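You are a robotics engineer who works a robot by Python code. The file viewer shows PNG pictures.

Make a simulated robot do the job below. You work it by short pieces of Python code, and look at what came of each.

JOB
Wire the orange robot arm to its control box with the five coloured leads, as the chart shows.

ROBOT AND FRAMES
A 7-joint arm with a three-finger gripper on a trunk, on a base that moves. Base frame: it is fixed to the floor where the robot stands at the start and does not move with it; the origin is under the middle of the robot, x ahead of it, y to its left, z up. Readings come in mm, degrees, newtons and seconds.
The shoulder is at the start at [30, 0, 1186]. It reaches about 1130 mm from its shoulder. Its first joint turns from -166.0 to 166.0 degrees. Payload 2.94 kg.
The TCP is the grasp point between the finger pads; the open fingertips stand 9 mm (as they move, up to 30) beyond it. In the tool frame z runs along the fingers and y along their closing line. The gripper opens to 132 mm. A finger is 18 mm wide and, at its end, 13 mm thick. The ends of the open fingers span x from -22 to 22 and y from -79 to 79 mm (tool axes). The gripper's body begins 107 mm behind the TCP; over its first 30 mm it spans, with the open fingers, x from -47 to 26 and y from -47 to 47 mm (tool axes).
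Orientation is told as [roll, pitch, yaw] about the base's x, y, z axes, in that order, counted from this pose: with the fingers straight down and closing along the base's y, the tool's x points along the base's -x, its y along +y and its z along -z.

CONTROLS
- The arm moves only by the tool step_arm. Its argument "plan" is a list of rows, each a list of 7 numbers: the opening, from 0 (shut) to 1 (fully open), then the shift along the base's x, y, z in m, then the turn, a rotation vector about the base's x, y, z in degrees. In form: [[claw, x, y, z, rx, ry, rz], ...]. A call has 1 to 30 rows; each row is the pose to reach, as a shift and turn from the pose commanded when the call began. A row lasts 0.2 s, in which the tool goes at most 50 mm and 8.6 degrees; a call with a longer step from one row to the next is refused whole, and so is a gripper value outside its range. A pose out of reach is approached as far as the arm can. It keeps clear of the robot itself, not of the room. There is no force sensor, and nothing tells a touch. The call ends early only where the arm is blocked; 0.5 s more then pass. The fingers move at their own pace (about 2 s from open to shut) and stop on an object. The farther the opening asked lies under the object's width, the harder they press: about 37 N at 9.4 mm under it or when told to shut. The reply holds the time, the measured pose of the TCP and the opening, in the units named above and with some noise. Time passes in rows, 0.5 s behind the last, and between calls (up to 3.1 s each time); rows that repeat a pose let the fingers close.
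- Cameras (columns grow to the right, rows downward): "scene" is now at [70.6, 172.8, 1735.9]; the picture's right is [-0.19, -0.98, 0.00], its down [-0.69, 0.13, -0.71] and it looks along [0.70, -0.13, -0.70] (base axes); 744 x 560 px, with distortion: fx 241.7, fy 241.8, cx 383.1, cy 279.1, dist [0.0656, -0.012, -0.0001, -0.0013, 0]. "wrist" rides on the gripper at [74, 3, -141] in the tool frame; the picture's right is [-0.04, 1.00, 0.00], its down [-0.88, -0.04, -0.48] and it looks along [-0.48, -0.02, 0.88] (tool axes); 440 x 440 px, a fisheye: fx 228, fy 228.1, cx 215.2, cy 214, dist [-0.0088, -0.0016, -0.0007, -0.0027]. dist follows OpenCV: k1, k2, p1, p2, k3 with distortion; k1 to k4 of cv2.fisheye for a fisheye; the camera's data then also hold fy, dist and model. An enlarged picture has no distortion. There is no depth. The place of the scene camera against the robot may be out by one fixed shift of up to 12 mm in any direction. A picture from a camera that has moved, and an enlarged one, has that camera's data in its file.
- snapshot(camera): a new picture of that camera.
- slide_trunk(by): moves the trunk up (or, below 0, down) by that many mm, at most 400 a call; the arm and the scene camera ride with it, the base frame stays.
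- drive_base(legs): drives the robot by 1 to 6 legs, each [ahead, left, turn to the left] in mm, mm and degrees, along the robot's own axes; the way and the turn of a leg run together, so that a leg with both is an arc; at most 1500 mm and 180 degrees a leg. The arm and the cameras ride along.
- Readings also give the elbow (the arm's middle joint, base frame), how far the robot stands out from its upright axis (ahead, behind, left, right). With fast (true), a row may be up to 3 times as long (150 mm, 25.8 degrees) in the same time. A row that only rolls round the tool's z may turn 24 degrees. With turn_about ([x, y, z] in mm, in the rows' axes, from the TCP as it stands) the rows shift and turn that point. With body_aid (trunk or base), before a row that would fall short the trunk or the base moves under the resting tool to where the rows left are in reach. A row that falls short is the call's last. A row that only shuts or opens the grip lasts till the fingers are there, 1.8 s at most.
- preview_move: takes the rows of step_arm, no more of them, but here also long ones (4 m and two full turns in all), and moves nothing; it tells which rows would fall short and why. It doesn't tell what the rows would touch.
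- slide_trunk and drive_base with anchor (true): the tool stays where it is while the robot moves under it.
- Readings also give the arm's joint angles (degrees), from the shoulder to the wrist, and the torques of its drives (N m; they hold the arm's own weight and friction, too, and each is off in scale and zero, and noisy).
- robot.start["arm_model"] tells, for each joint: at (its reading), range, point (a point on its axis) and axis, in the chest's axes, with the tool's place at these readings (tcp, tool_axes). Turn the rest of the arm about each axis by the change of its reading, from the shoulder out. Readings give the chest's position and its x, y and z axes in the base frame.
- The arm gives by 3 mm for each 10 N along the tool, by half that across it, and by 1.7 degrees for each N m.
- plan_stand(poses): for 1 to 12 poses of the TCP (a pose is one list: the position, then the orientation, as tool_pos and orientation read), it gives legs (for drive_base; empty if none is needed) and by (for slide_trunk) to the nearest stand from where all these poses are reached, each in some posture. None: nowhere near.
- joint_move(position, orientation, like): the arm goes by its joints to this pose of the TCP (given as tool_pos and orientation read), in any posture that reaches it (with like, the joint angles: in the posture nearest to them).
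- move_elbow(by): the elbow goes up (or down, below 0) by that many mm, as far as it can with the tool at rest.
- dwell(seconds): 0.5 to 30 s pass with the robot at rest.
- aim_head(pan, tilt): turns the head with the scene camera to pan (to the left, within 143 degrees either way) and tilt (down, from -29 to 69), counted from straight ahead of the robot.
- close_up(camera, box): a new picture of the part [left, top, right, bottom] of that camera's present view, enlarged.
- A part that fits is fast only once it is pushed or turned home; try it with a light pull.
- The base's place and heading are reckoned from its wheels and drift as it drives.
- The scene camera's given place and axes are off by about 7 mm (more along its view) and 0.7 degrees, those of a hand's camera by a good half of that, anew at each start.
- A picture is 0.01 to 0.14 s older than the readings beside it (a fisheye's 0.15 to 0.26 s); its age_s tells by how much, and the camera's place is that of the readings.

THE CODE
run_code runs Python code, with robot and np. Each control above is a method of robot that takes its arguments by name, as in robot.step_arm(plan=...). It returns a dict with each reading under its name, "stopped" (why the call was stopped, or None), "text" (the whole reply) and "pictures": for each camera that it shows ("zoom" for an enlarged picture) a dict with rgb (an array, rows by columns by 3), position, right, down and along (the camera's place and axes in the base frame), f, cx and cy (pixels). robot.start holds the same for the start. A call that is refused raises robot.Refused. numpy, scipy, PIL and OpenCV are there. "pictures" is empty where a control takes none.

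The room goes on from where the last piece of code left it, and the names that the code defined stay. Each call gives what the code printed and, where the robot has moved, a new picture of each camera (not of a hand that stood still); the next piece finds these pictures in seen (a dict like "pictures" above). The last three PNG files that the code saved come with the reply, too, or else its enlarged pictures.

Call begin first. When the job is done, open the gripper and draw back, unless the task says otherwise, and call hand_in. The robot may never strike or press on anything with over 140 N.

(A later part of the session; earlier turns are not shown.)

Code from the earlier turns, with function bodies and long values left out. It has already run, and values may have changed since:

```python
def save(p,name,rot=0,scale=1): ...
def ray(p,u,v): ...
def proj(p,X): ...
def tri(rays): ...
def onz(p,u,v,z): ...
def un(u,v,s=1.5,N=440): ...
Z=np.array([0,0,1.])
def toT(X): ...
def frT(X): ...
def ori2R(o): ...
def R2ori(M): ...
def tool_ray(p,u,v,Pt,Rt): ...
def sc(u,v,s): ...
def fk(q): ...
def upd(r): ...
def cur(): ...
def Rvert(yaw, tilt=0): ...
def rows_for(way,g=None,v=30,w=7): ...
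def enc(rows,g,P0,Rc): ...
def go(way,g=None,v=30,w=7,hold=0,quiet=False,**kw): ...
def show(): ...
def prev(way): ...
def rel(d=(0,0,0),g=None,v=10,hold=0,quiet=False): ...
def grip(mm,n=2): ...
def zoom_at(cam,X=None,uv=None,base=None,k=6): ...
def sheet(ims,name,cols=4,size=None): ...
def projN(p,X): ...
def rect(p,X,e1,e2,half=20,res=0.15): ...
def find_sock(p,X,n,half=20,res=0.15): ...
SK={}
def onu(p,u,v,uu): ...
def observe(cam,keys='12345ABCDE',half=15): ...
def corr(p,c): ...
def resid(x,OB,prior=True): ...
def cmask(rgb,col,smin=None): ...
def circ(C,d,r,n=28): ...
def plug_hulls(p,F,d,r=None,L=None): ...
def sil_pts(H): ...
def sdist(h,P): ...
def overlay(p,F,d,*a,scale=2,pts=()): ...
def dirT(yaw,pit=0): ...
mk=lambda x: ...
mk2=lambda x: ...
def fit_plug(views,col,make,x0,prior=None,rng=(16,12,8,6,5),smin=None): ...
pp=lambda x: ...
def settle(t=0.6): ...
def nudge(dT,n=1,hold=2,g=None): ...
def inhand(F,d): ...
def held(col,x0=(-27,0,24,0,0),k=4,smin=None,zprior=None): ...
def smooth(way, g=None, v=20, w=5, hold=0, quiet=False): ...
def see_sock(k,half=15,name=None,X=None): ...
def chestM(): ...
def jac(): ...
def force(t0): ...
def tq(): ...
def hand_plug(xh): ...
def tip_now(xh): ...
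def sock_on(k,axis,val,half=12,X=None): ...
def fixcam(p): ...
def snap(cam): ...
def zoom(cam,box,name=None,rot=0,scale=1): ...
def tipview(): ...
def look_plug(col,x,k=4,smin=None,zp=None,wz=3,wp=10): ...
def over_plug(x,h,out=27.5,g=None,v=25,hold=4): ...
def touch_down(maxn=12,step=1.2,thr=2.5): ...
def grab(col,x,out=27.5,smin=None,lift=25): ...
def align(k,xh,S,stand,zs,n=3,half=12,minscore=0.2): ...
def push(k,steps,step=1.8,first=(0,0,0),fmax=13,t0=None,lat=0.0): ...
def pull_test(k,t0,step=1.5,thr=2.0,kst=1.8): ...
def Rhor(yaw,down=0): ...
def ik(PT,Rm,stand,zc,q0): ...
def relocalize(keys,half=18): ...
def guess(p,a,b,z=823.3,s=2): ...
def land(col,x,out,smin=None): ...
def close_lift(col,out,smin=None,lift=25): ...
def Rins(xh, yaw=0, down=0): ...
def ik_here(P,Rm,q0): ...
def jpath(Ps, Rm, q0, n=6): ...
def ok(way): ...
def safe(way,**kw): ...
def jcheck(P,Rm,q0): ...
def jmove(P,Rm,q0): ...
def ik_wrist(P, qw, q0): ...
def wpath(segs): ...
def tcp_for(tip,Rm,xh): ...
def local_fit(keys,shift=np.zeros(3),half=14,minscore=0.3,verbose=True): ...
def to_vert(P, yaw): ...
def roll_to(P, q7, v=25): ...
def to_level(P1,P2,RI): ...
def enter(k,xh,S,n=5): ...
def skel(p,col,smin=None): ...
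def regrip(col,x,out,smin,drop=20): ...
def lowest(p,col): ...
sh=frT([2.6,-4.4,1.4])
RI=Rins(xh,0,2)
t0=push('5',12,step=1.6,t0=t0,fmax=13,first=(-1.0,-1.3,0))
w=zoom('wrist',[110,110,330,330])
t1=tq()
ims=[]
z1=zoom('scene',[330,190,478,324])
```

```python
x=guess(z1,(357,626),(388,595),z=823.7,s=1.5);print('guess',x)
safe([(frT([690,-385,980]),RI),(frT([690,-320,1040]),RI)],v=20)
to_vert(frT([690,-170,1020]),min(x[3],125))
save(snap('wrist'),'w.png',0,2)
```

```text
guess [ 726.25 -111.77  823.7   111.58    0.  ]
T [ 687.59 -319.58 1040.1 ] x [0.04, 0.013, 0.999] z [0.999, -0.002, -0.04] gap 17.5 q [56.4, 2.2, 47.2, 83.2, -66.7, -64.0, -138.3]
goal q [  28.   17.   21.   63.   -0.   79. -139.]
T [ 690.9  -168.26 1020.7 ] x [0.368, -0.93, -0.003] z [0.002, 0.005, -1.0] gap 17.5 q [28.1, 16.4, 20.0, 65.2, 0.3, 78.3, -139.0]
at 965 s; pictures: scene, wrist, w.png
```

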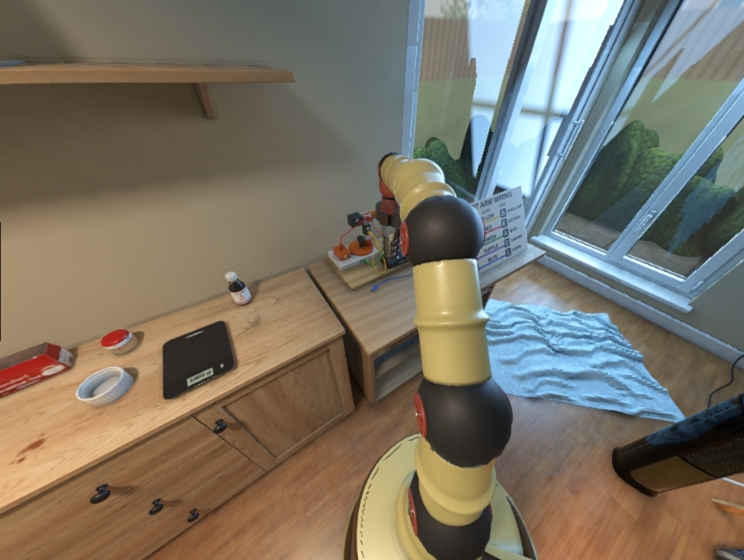

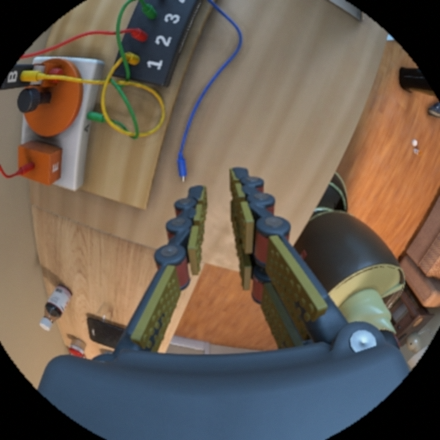

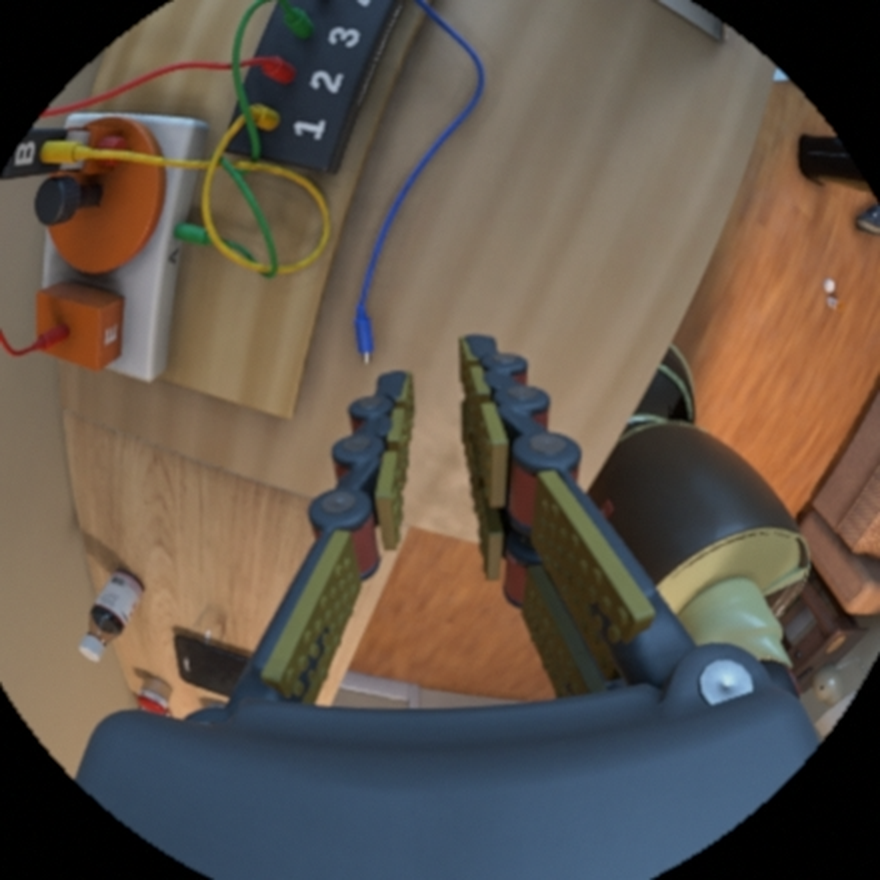

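```python
w=snap('wrist')
x=guess(w,(366,350),(361,308),z=823.7,s=2);print('guess',x)
print('edge',toT(onz(w,*sc(292,416,2),838)),toT(onz(w,*sc(330,250,2),838)))
grip(22,2)
over_plug(x,70)
x,p=look_plug('blue',x,zp=823.7,wz=20,smin=120)
overlay(p,*mk(x)).save('z1.png')
w=snap('wrist');save(w,'w.png',0,2);show()
```

```text
guess [ 726.62 -114.53  823.7   112.58    0.  ]
edge [768.76 -48.67 838.  ] [ 770.92 -182.83  838.  ]
plug [ 726.04 -115.36  823.67  112.97    0.01] 0.92 [164]
T [ 736.43 -142.73  893.8 ] x [0.383, -0.924, 0.003] z [0.005, -0.002, -1.0] gap 21.5 q [24.1, 21.8, 25.2, 66.6, 0.1, 65.7, -135.9]
at 968 s; pictures: scene, wrist, z1.png, w.png
```

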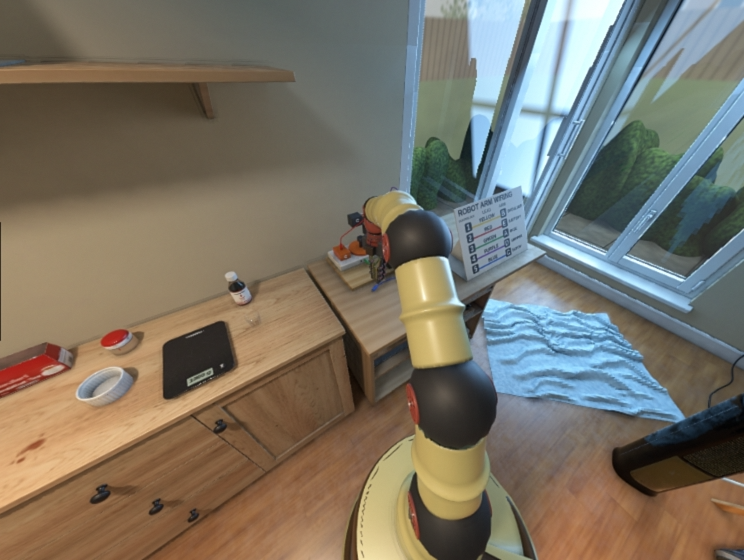

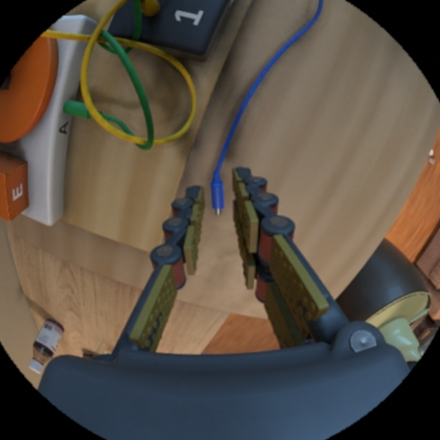

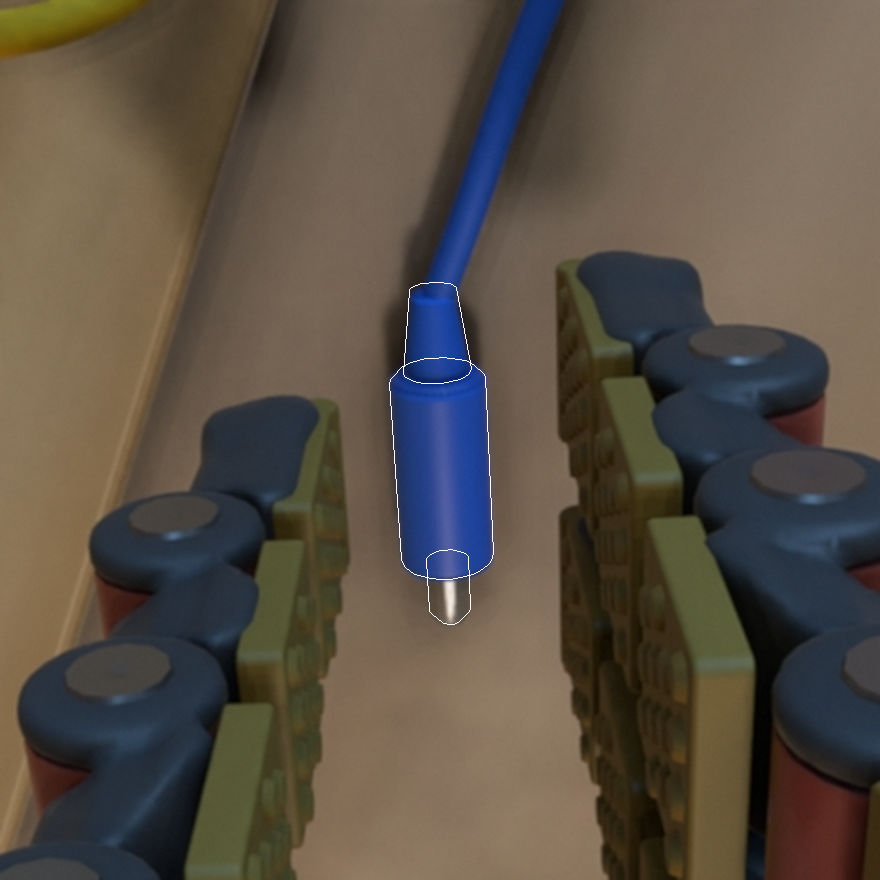

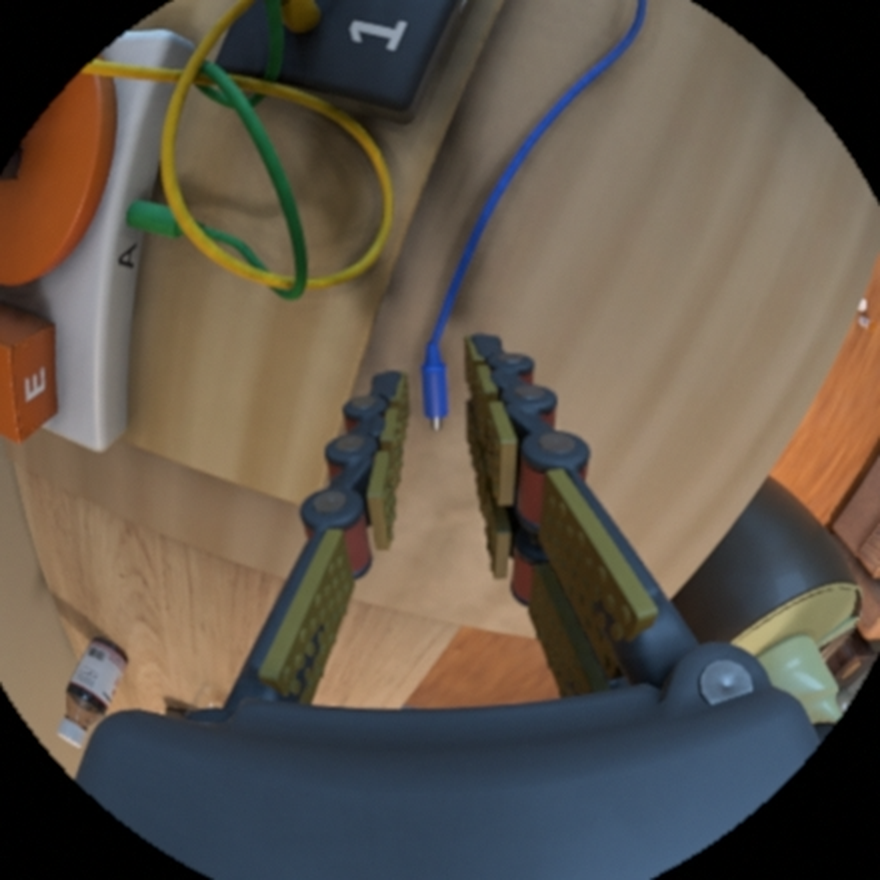

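```python
xh=grab('blue',x,out=28,smin=120)
show()
```

```text
plug [ 726.28 -113.36  822.    113.04    0.04] 0.94 [189]
corr [ 0.04 -1.04  0.  ]
touch 5 [ 738.02 -139.84  850.  ] 5.5
plug [ 725.06 -113.15  822.06  113.05    0.07] 0.73 [193]
in hand before closing [-29.73   0.86  28.04]
gap 11.3
gap 11.3
held [-29.18  -0.15  25.11  -0.41   0.35] 1.73 [191]
T [ 735.45 -140.37  875.4 ] x [0.392, -0.92, -0.002] z [-0.006, -0.0, -1.0] gap 11.3 q [24.0, 22.7, 25.9, 67.0, -0.1, 64.4, -136.2]
at 977 s; pictures: scene, wrist, z1.png
```

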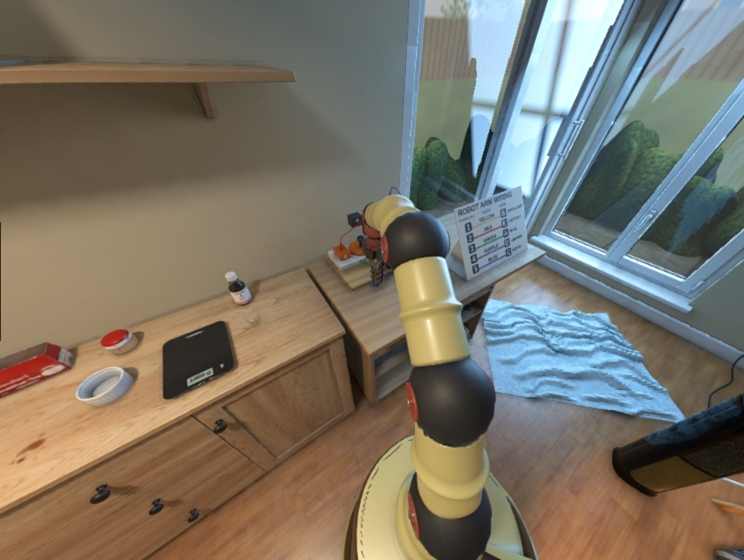

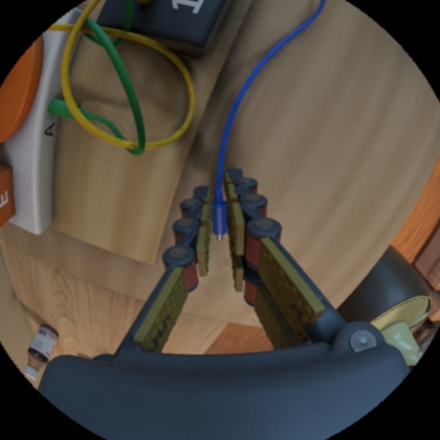

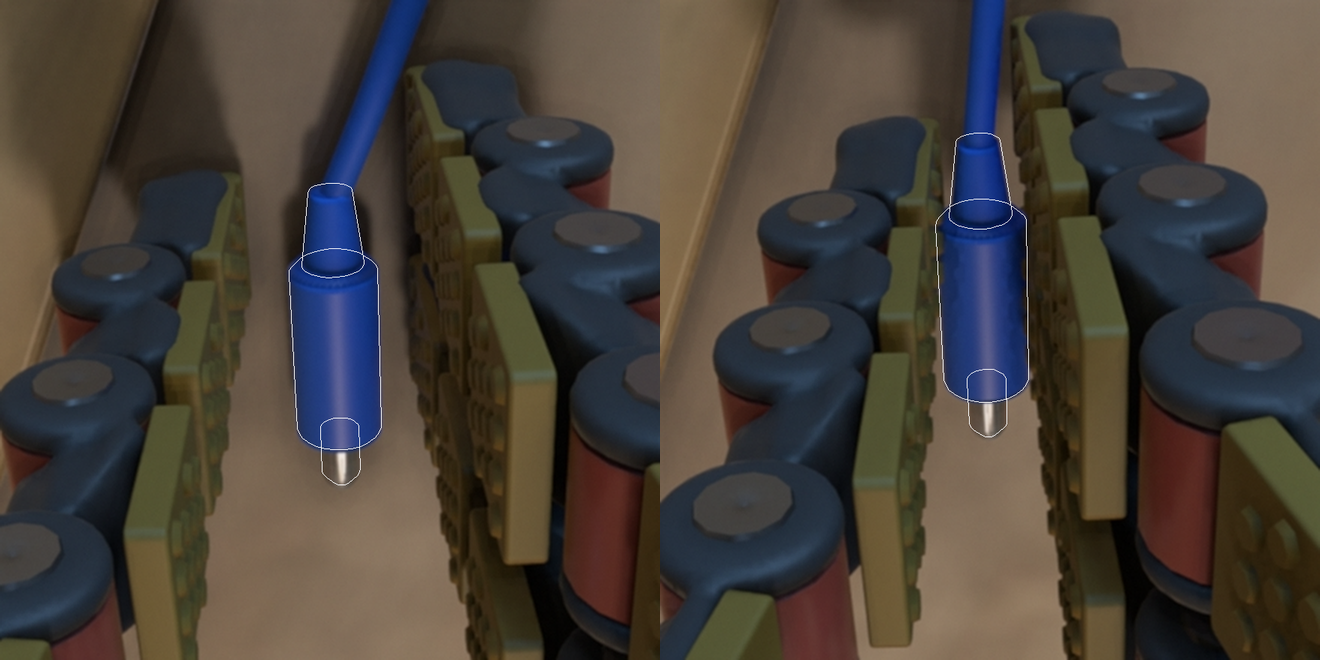

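```python
xh=regrip('blue',x,26.8,120)
show()
```

```text
touch 6 [ 737.52 -140.13  848.2 ] 4.1
plug [ 726.94 -114.66  825.2   106.91   -0.01] 1.32 [196]
[-28.23  -0.86  24.6 ] [-0.99 -0.11 -0.  ]
plug [ 727.05 -114.69  825.16  106.9    -0.01] 1.31 [198]
[-27.7   -0.96  24.59] [-0.99 -0.11 -0.  ]
gap 11.3
gap 11.3
held [-27.58  -0.43  25.12  -1.47  -0.6 ] 1.62 [197]
T [ 737.1  -139.22  871.3 ] x [0.392, -0.92, 0.0] z [-0.002, -0.001, -1.0] gap 11.3 q [23.9, 22.7, 26.0, 67.2, -0.1, 63.8, -136.1]
at 988 s; pictures: scene, wrist, z1.png
```

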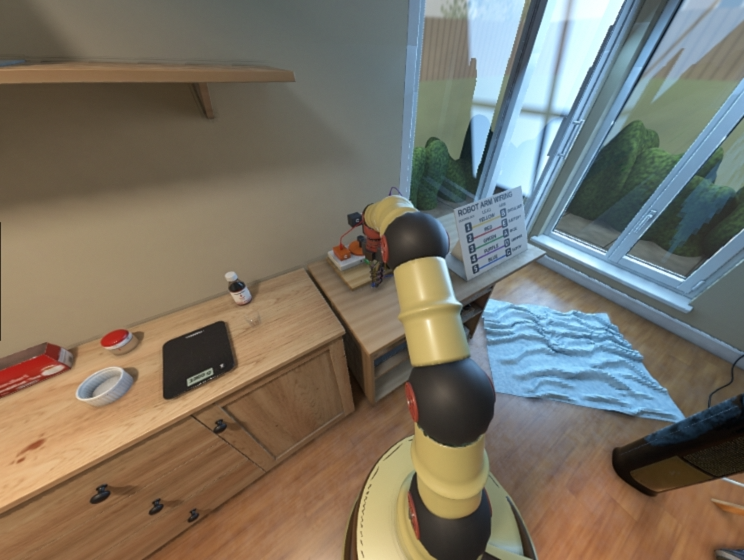

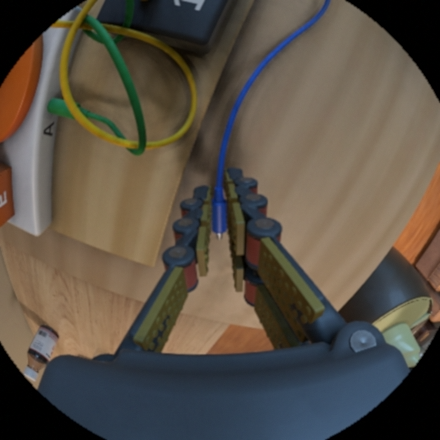

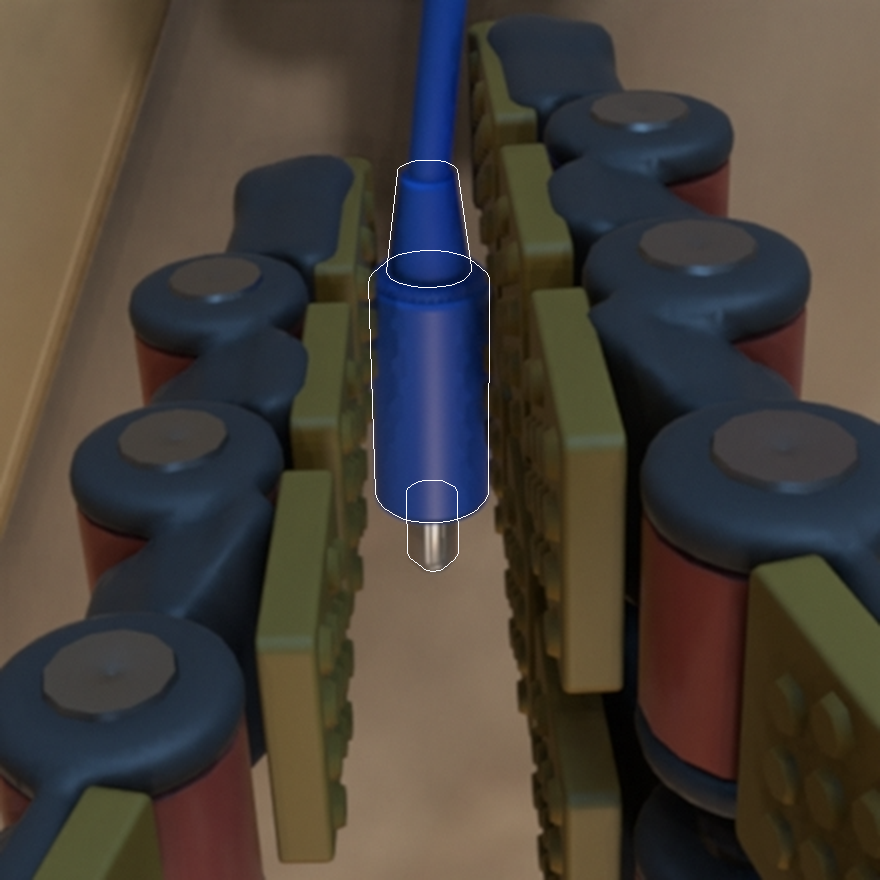

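```python
xh[4]=0;RI=Rins(xh,0,2);Rm=cur()[1]
safe([(frT([725,-160,930]),Rm),(frT([700,-215,1010]),Rm)],v=18)
roll_to(frT([700,-225,1030]),-150)
to_level(frT([700,-230,1060]),frT([730,-225,1095]),RI)
z1=zoom('scene',[330,150,496,324]);save(z1,'s.png',0,1.5)
print('hover C',toT(tcp_for(SK['C']+sh+Z*12,RI,xh)))
```

```text
T [ 699.76 -214.21 1010.7 ] x [0.391, -0.921, 0.0] z [-0.002, -0.001, -1.0] gap 11.3 q [30.9, 21.7, 18.0, 60.8, -0.1, 79.2, -143.2]
T [ 700.92 -223.52 1028.  ] x [0.485, -0.875, -0.002] z [-0.004, -0.0, -1.0] gap 11.3 q [31.7, 23.3, 16.2, 58.2, -0.1, 82.1, -150.0]
goal q [  46.    1.   33.   99.  -57.  -57. -143.] 3.598835120935495e-09
T [ 730.97 -226.35 1096.2 ] x [0.03, 0.031, 0.999] z [1.0, -0.0, -0.03] gap 11.3 q [46.2, -14.9, 55.8, 81.2, -63.8, -52.5, -132.5]
hover C [ 925.79 -175.27 1093.49]
at 998 s; pictures: scene, wrist, s.png
```

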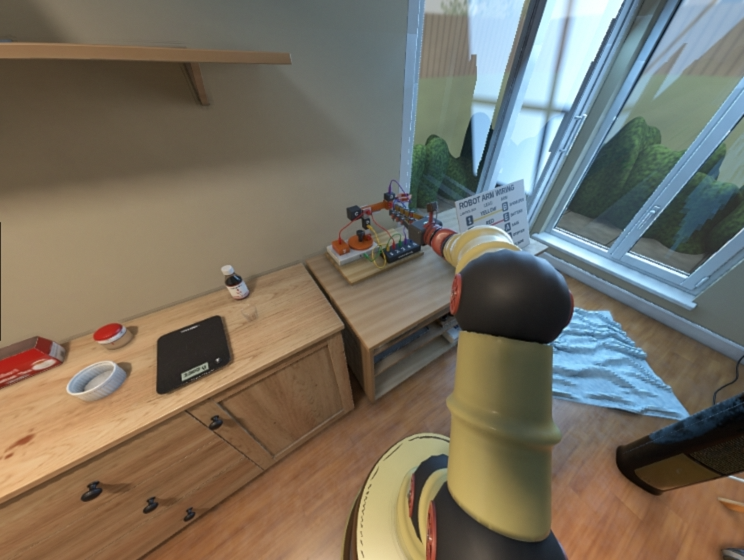

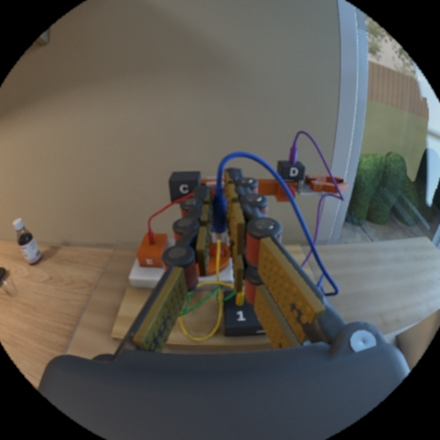

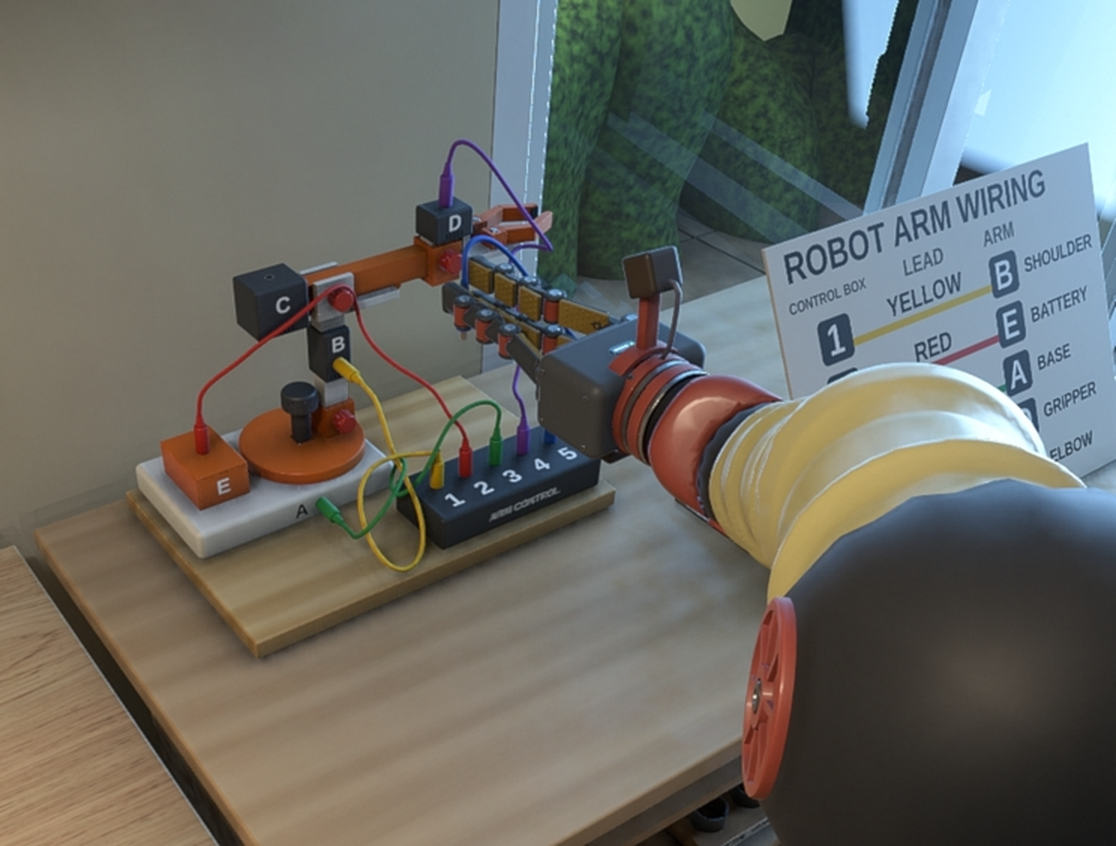

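```python
Ph=tcp_for(SK['C']+sh+Z*14,RI,xh)
print(ok([(frT([850,-205,1097]),RI),(Ph,RI),(Ph-Z*30,RI)]))
safe([(frT([850,-205,1097]),RI)],v=12,hold=3)
a=snap('wrist');za=zoom('scene',[330,150,496,324])
safe([(frT([890,-182,1097]),RI)],v=8,hold=4)
b=snap('wrist');zb=zoom('scene',[330,150,496,324])
sheet([a['rgb'],b['rgb']],'w.png',2,size=800);sheet([za['rgb'],zb['rgb']],'s.png',2,size=744)
shC,tiles=local_fit('C',sh)
```

```text
True
T [ 848.4  -204.97 1096.1 ] x [0.037, 0.029, 0.999] z [0.999, -0.004, -0.037] gap 11.3 q [36.2, -3.0, 52.7, 68.9, -58.0, -43.1, -133.6]
T [ 888.71 -183.54 1098.1 ] x [0.036, 0.022, 0.999] z [0.999, 0.003, -0.036] gap 11.3 q [32.3, 0.5, 51.5, 65.2, -55.7, -39.6, -134.0]
C 0.23; Traceback (most recent call last):
  File "code138", line 8, in <module>
    shC,tiles=local_fit('C',sh)
              ~~~~~~~~~^^^^^^^^
  File "code61", line 16, in local_fit
    print('shift',toT(s.x[:3]),'rot',s.x[3:],'sd',np.sqrt(np.diag(cov))[:3],'res',np.abs(s.fun[:-6]).max().round(1))
                                                                                  ~~~~~~~~~~~~~~~~~~~~~~^^
ValueError: zero-size array to reduction operation maximum which has no identity
at 1006 s; pictures: scene, wrist, w.png, s.png
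```

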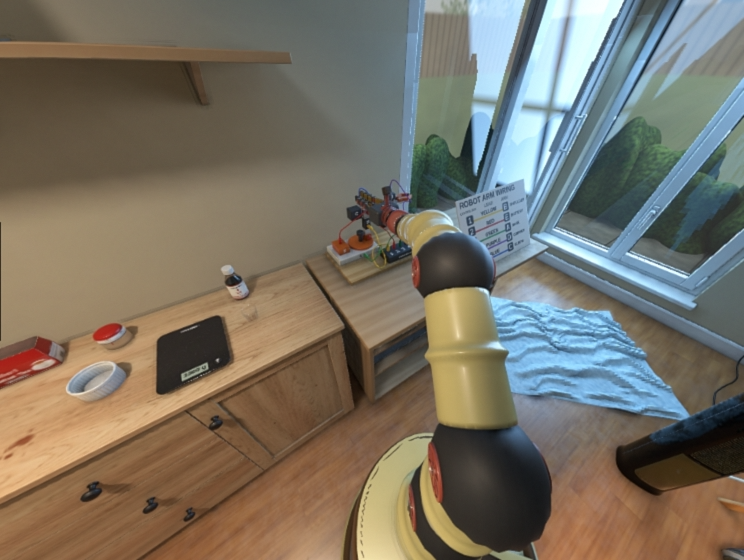

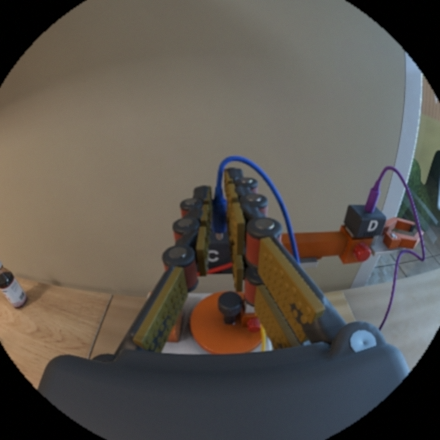

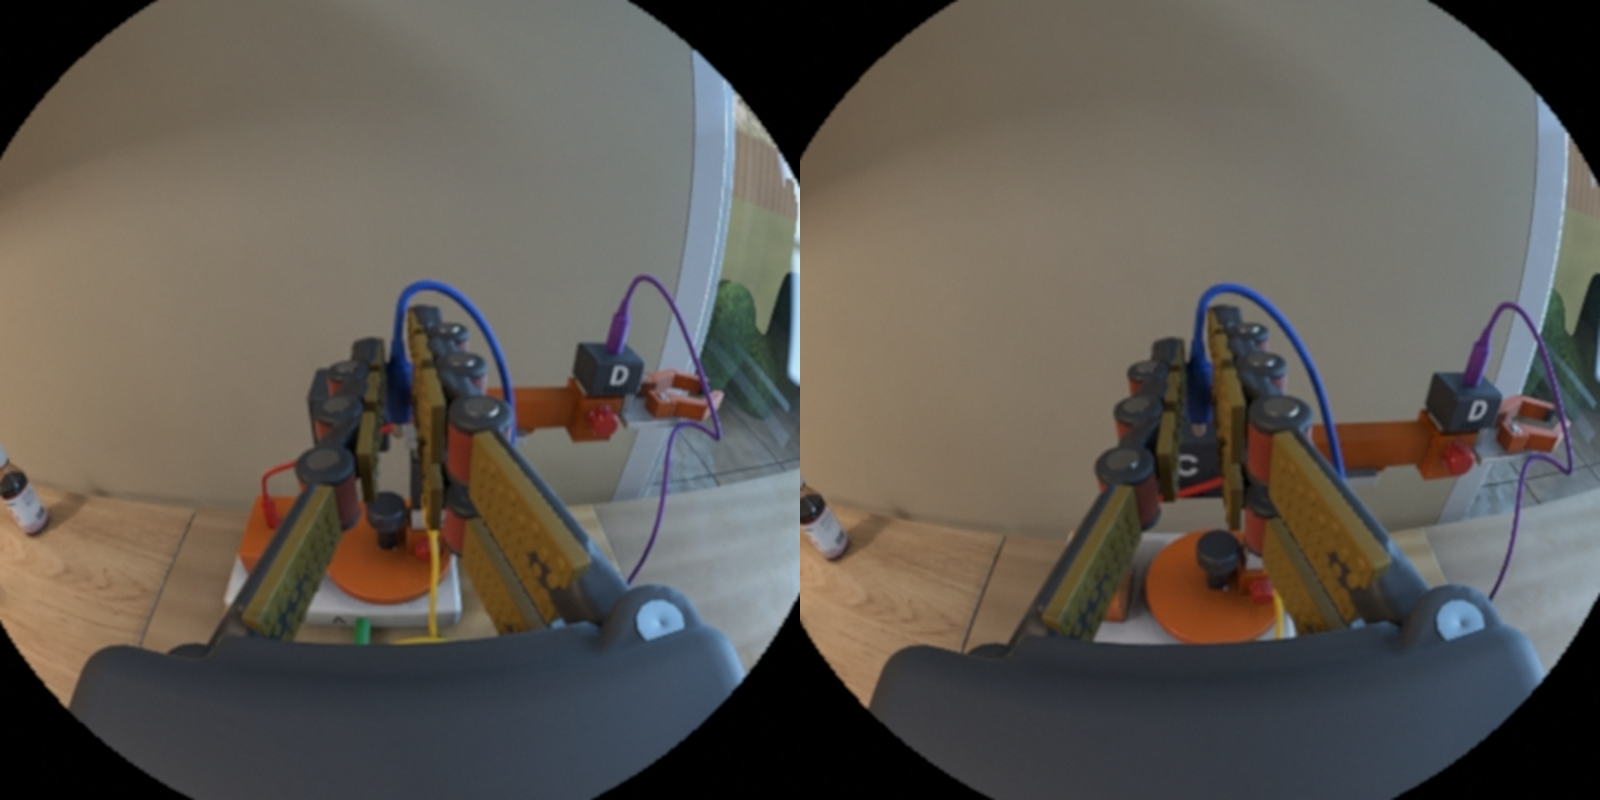

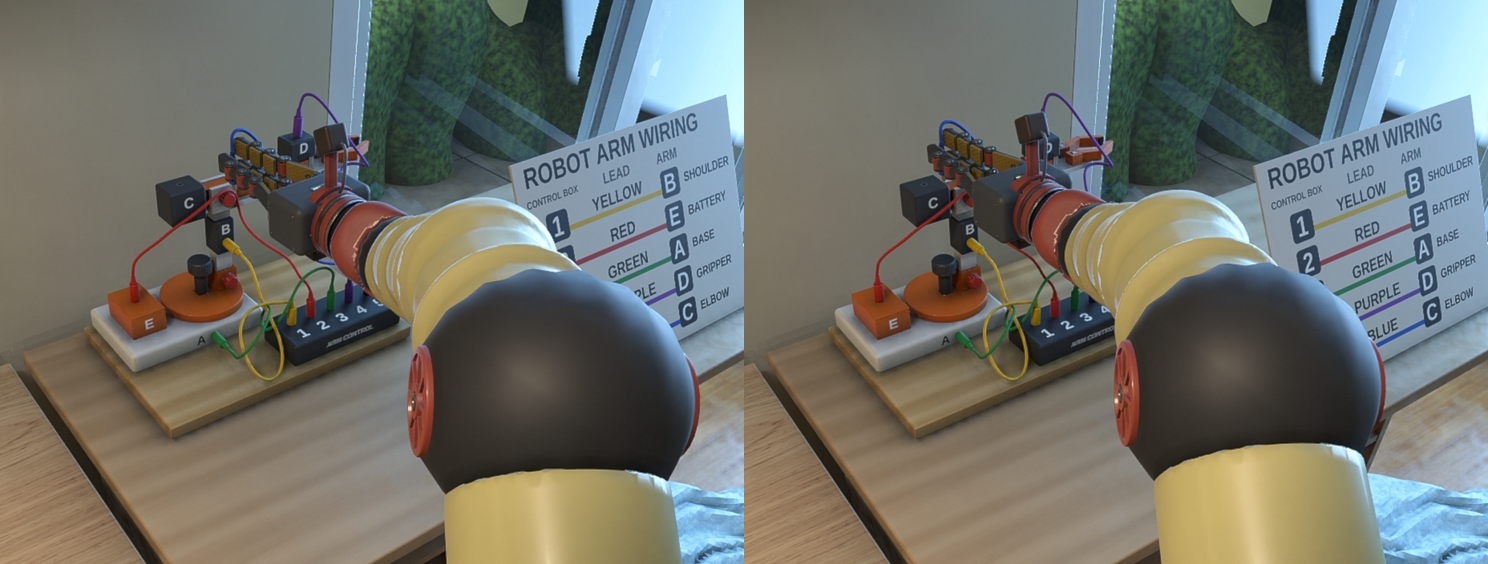

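```python
safe([(Ph,RI)],v=6,hold=5)
xh2,ph,mkh=held('blue',x0=xh,zprior=25,smin=120)
S=SK['C']+sh
overlay(ph,*mkh(xh2),pts=[S]).save('z1.png')
save(snap('wrist'),'w.png',0,2)
shC,tiles=local_fit('C',sh)
```

```text
T [ 928.46 -174.13 1095.1 ] x [0.036, 0.022, 0.999] z [0.999, 0.005, -0.036] gap 11.3 q [29.8, 5.4, 49.9, 60.5, -54.4, -37.0, -134.2]
held [-27.33   0.02  25.07  -0.53   1.86] 1.46 [133]
C 0.86; shift [ 3.37 -3.88  2.31] rot [0. 0. 0.] sd [3.38 1.8  3.22] res 0.0
at 1009 s; pictures: scene, wrist, z1.png, w.png
```

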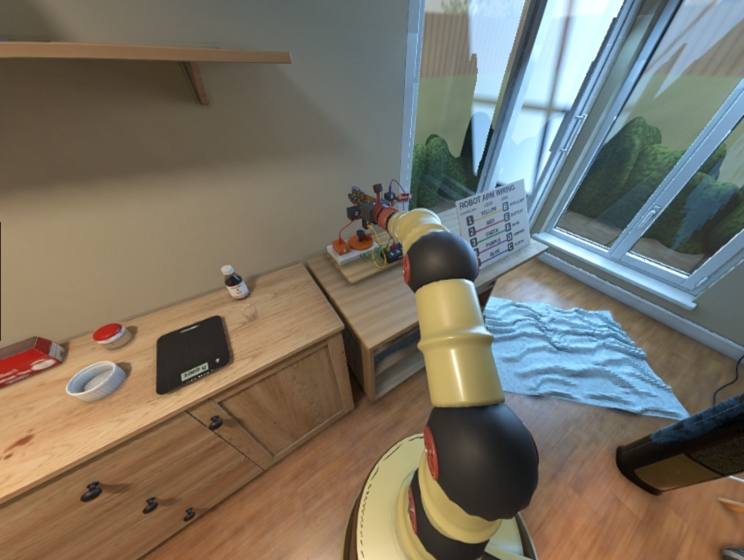

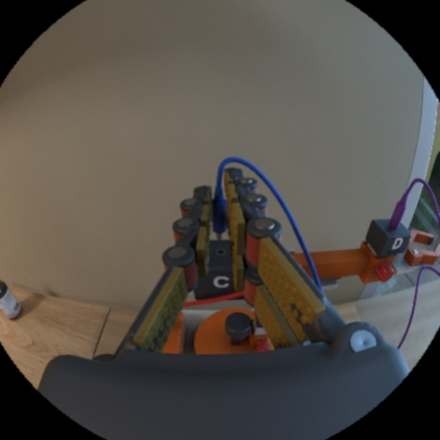

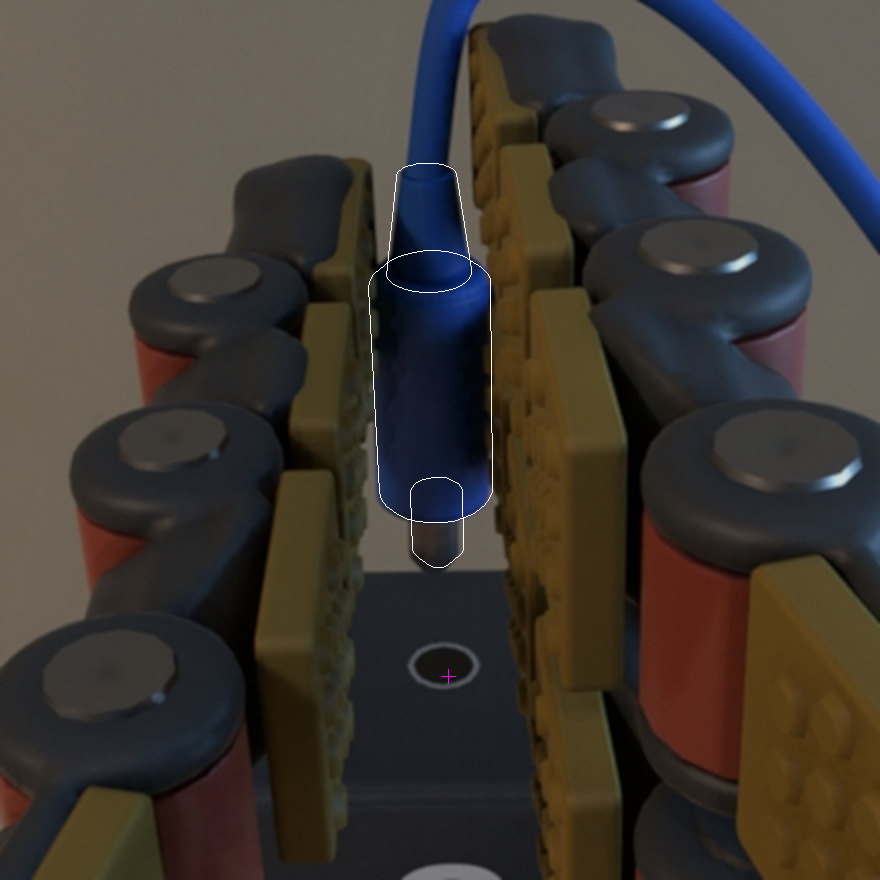

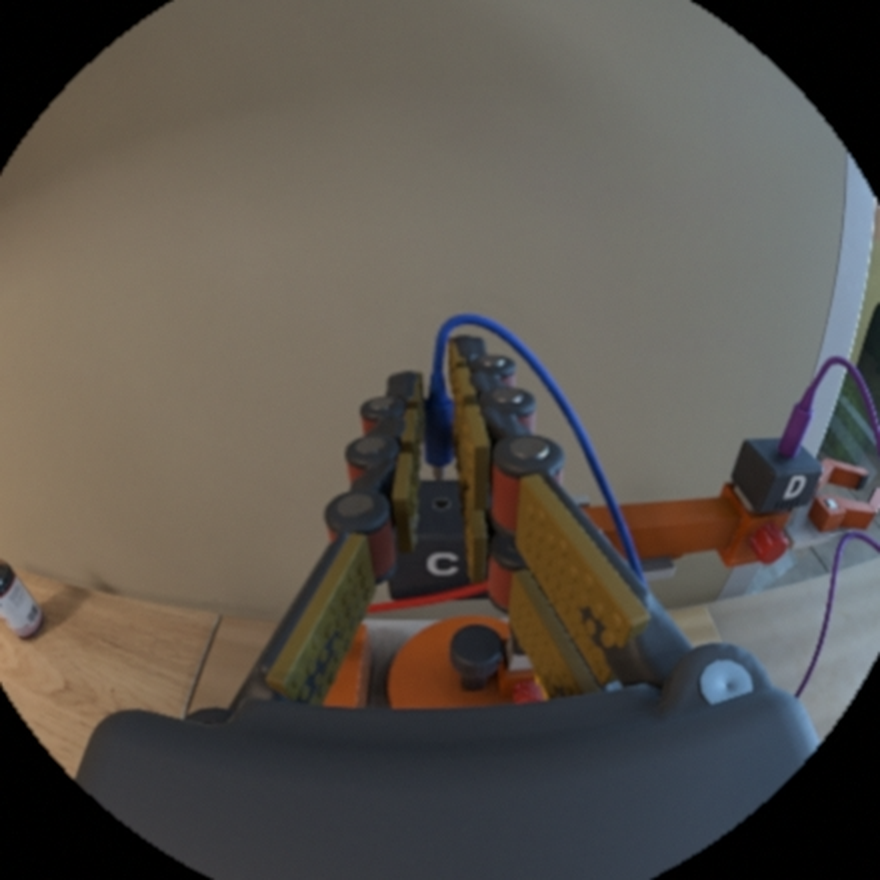

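```python
xh=np.array([-27.45,-0.15,25.1,-0.7,0.]);RI=Rins(xh,0,2)
go([(cur()[0],RI)],hold=2,quiet=True)
t0=enter('C',xh,SK['C']+sh)
```

```text
sock [ 951.71 -174.95 1044.06] 0.85 tip [ 951.77 -174.35 1057.82] move [-0.05 -0.6  -8.76]
[ 949.01 -176.15 1044.06] 0.77 [-1.54  0.15 -4.  ]
0 [ 924.43 -174.19 1085.  ] F [-2.85  0.12  0.35]
1 [ 925.61 -174.95 1083.4 ] F [1.42 0.04 0.09]
2 [ 925.19 -174.04 1082.4 ] F [-1.67  0.16  0.22]
3 [ 926.31 -176.37 1079.9 ] F [ 1.56 -1.13  1.1 ]
4 [ 925.9  -175.46 1079.4 ] F [ 1.27 -0.53  2.17]
at 1015 s; pictures: scene, wrist, z1.png
```

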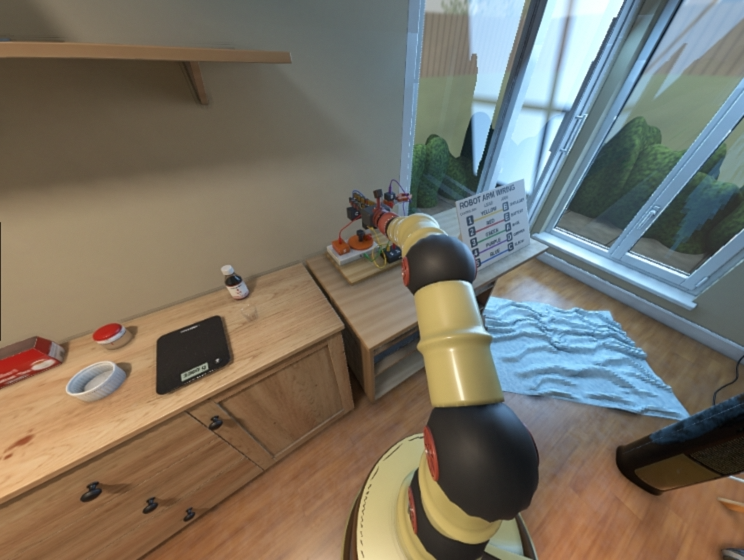

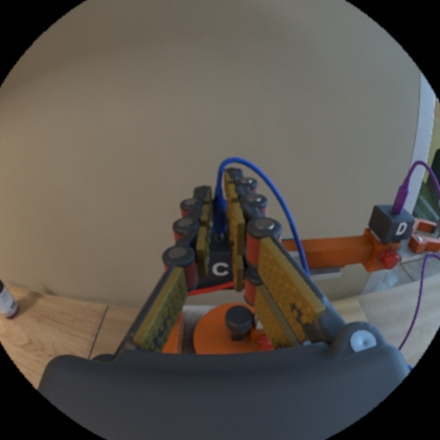

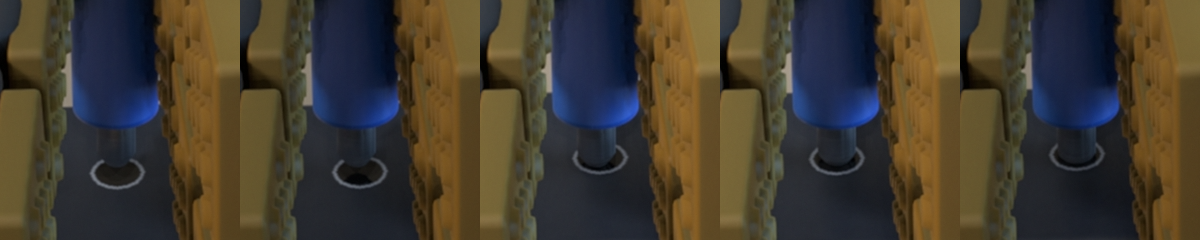

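```python
t0=push('C',13,step=1.6,t0=t0,fmax=12,first=(0.2,-0.2,0))
```

```text
0 [ 927.  -174.7 1079. ] F [-0.68 -0.29  3.82]
1 [ 927.4 -174.8 1078.3] F [-4.52 -1.35  5.24]
2 [ 926.4  -175.17 1076.2 ] F [-1.35 -0.65  5.57]
3 [ 926.45 -175.08 1076.  ] F [-3.45 -1.64  6.33]
4 [ 926.52 -175.57 1075.8 ] F [-2.06 -0.83  7.99]
5 [ 924.88 -175.24 1076.  ] F [-3.71 -0.42  9.86]
6 [ 924.79 -175.19 1075.7 ] F [-2.52 -0.52 10.65]
7 [ 925.61 -173.7  1071.4 ] F [-0.99 -0.36  8.11]
8 [ 925.44 -173.61 1071.2 ] F [-3.2  -0.41 10.52]
9 [ 925.44 -173.61 1071.2 ] F [-4.86 -1.22 11.7 ]
10 [ 925.35 -173.56 1071.1 ] F [-4.43 -0.66 12.81]
at 1022 s; pictures: scene, wrist, z1.png
```

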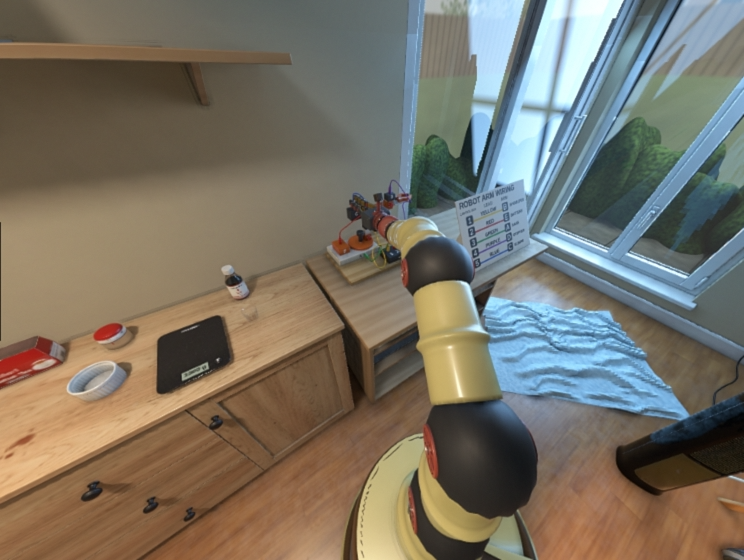

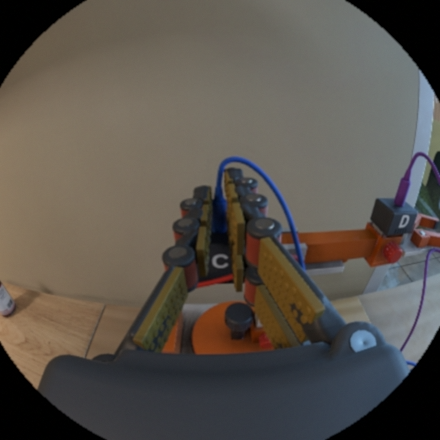

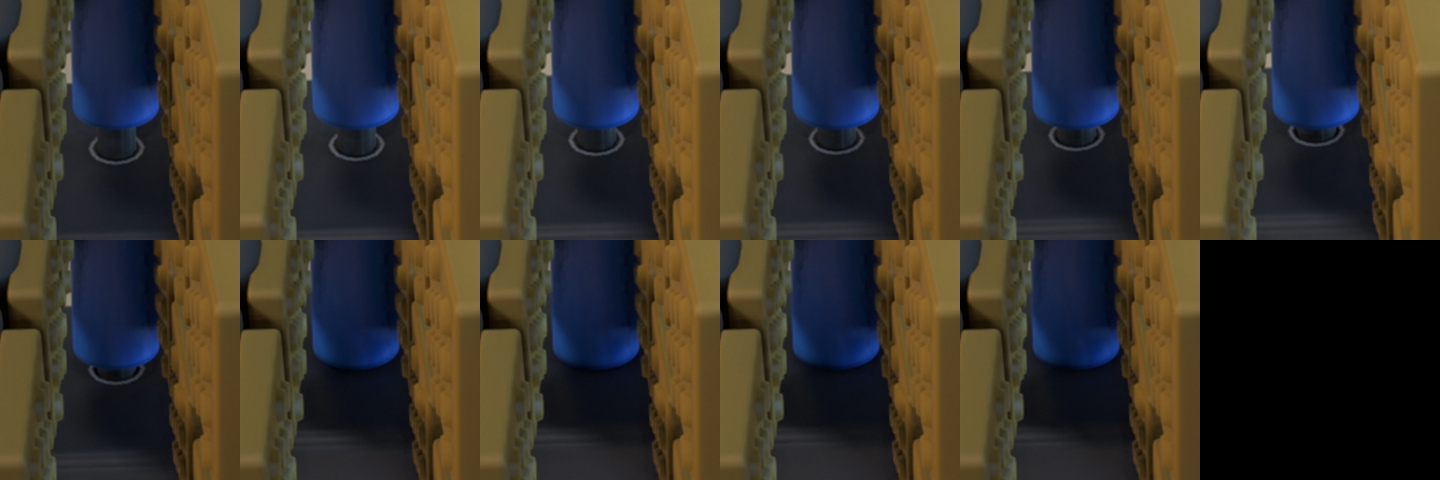

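```python
r=nudge([-0.8,0,3],hold=1);print(force(t0))
pull_test('C',t0,step=1.3,thr=1.5,kst=1.2)
a=tipview()['rgb']
grip(17,3)
nudge([-10,0,1],n=2,hold=2)
w=zoom('wrist',[140,140,320,320]);save(w,'w.png',0,1.3)
```

```text
[ 0.49 -1.47 10.82]
pull 2.5 N, moved 0.6
left [ 3.75 -1.52  1.5 ] moved 0.5
at 1033 s; pictures: scene, wrist, w.png
```

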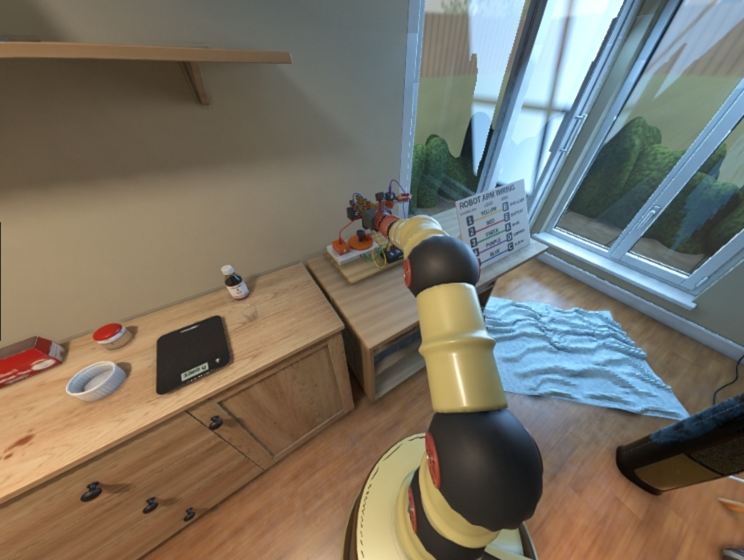

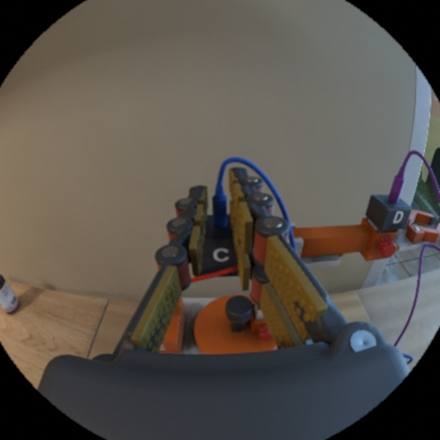

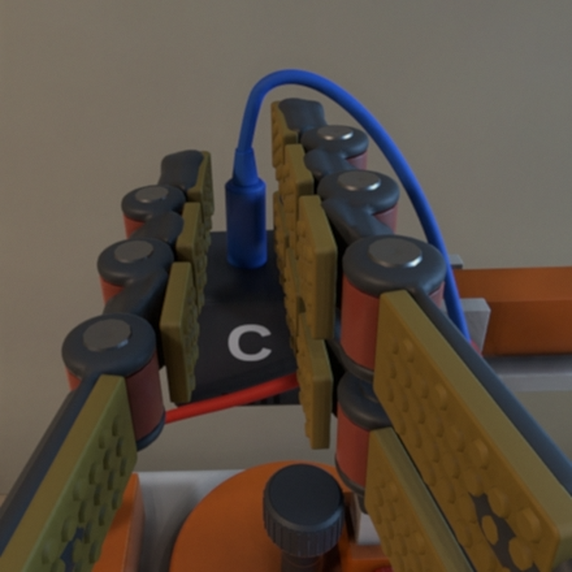

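```python
t1=tq();ims=[]
for i in range(4):
    r=nudge([-22,0.5,0],n=3,hold=2);print(toT(r['tool_pos']),force(t1))
    ims.append(zoom('wrist',[130,110,370,350])['rgb'])
sheet(ims,'w.png',4,size=400)
safe([(frT([740,-175,1080]),RI)],v=15,hold=3)
z1=zoom('scene',[320,160,444,296]);save(z1,'s.png',0,1.5)
```

```text
[ 893.55 -174.11 1072.8 ] [-3.26  0.54  0.54]
[ 872.27 -174.62 1073.1 ] [-4.72  0.87  1.12]
[ 850.21 -173.44 1071.6 ] [-8.96  1.21  1.68]
[ 829.2  -172.62 1073.6 ] [-11.61   1.59   2.28]
T [ 738.49 -174.68 1078.8 ] x [0.031, 0.013, 0.999] z [1.0, -0.0, -0.031] gap 16.8 q [41.2, -19.6, 59.6, 84.6, -57.9, -50.1, -136.5]
at 1041 s; pictures: scene, wrist, w.png, s.png
```

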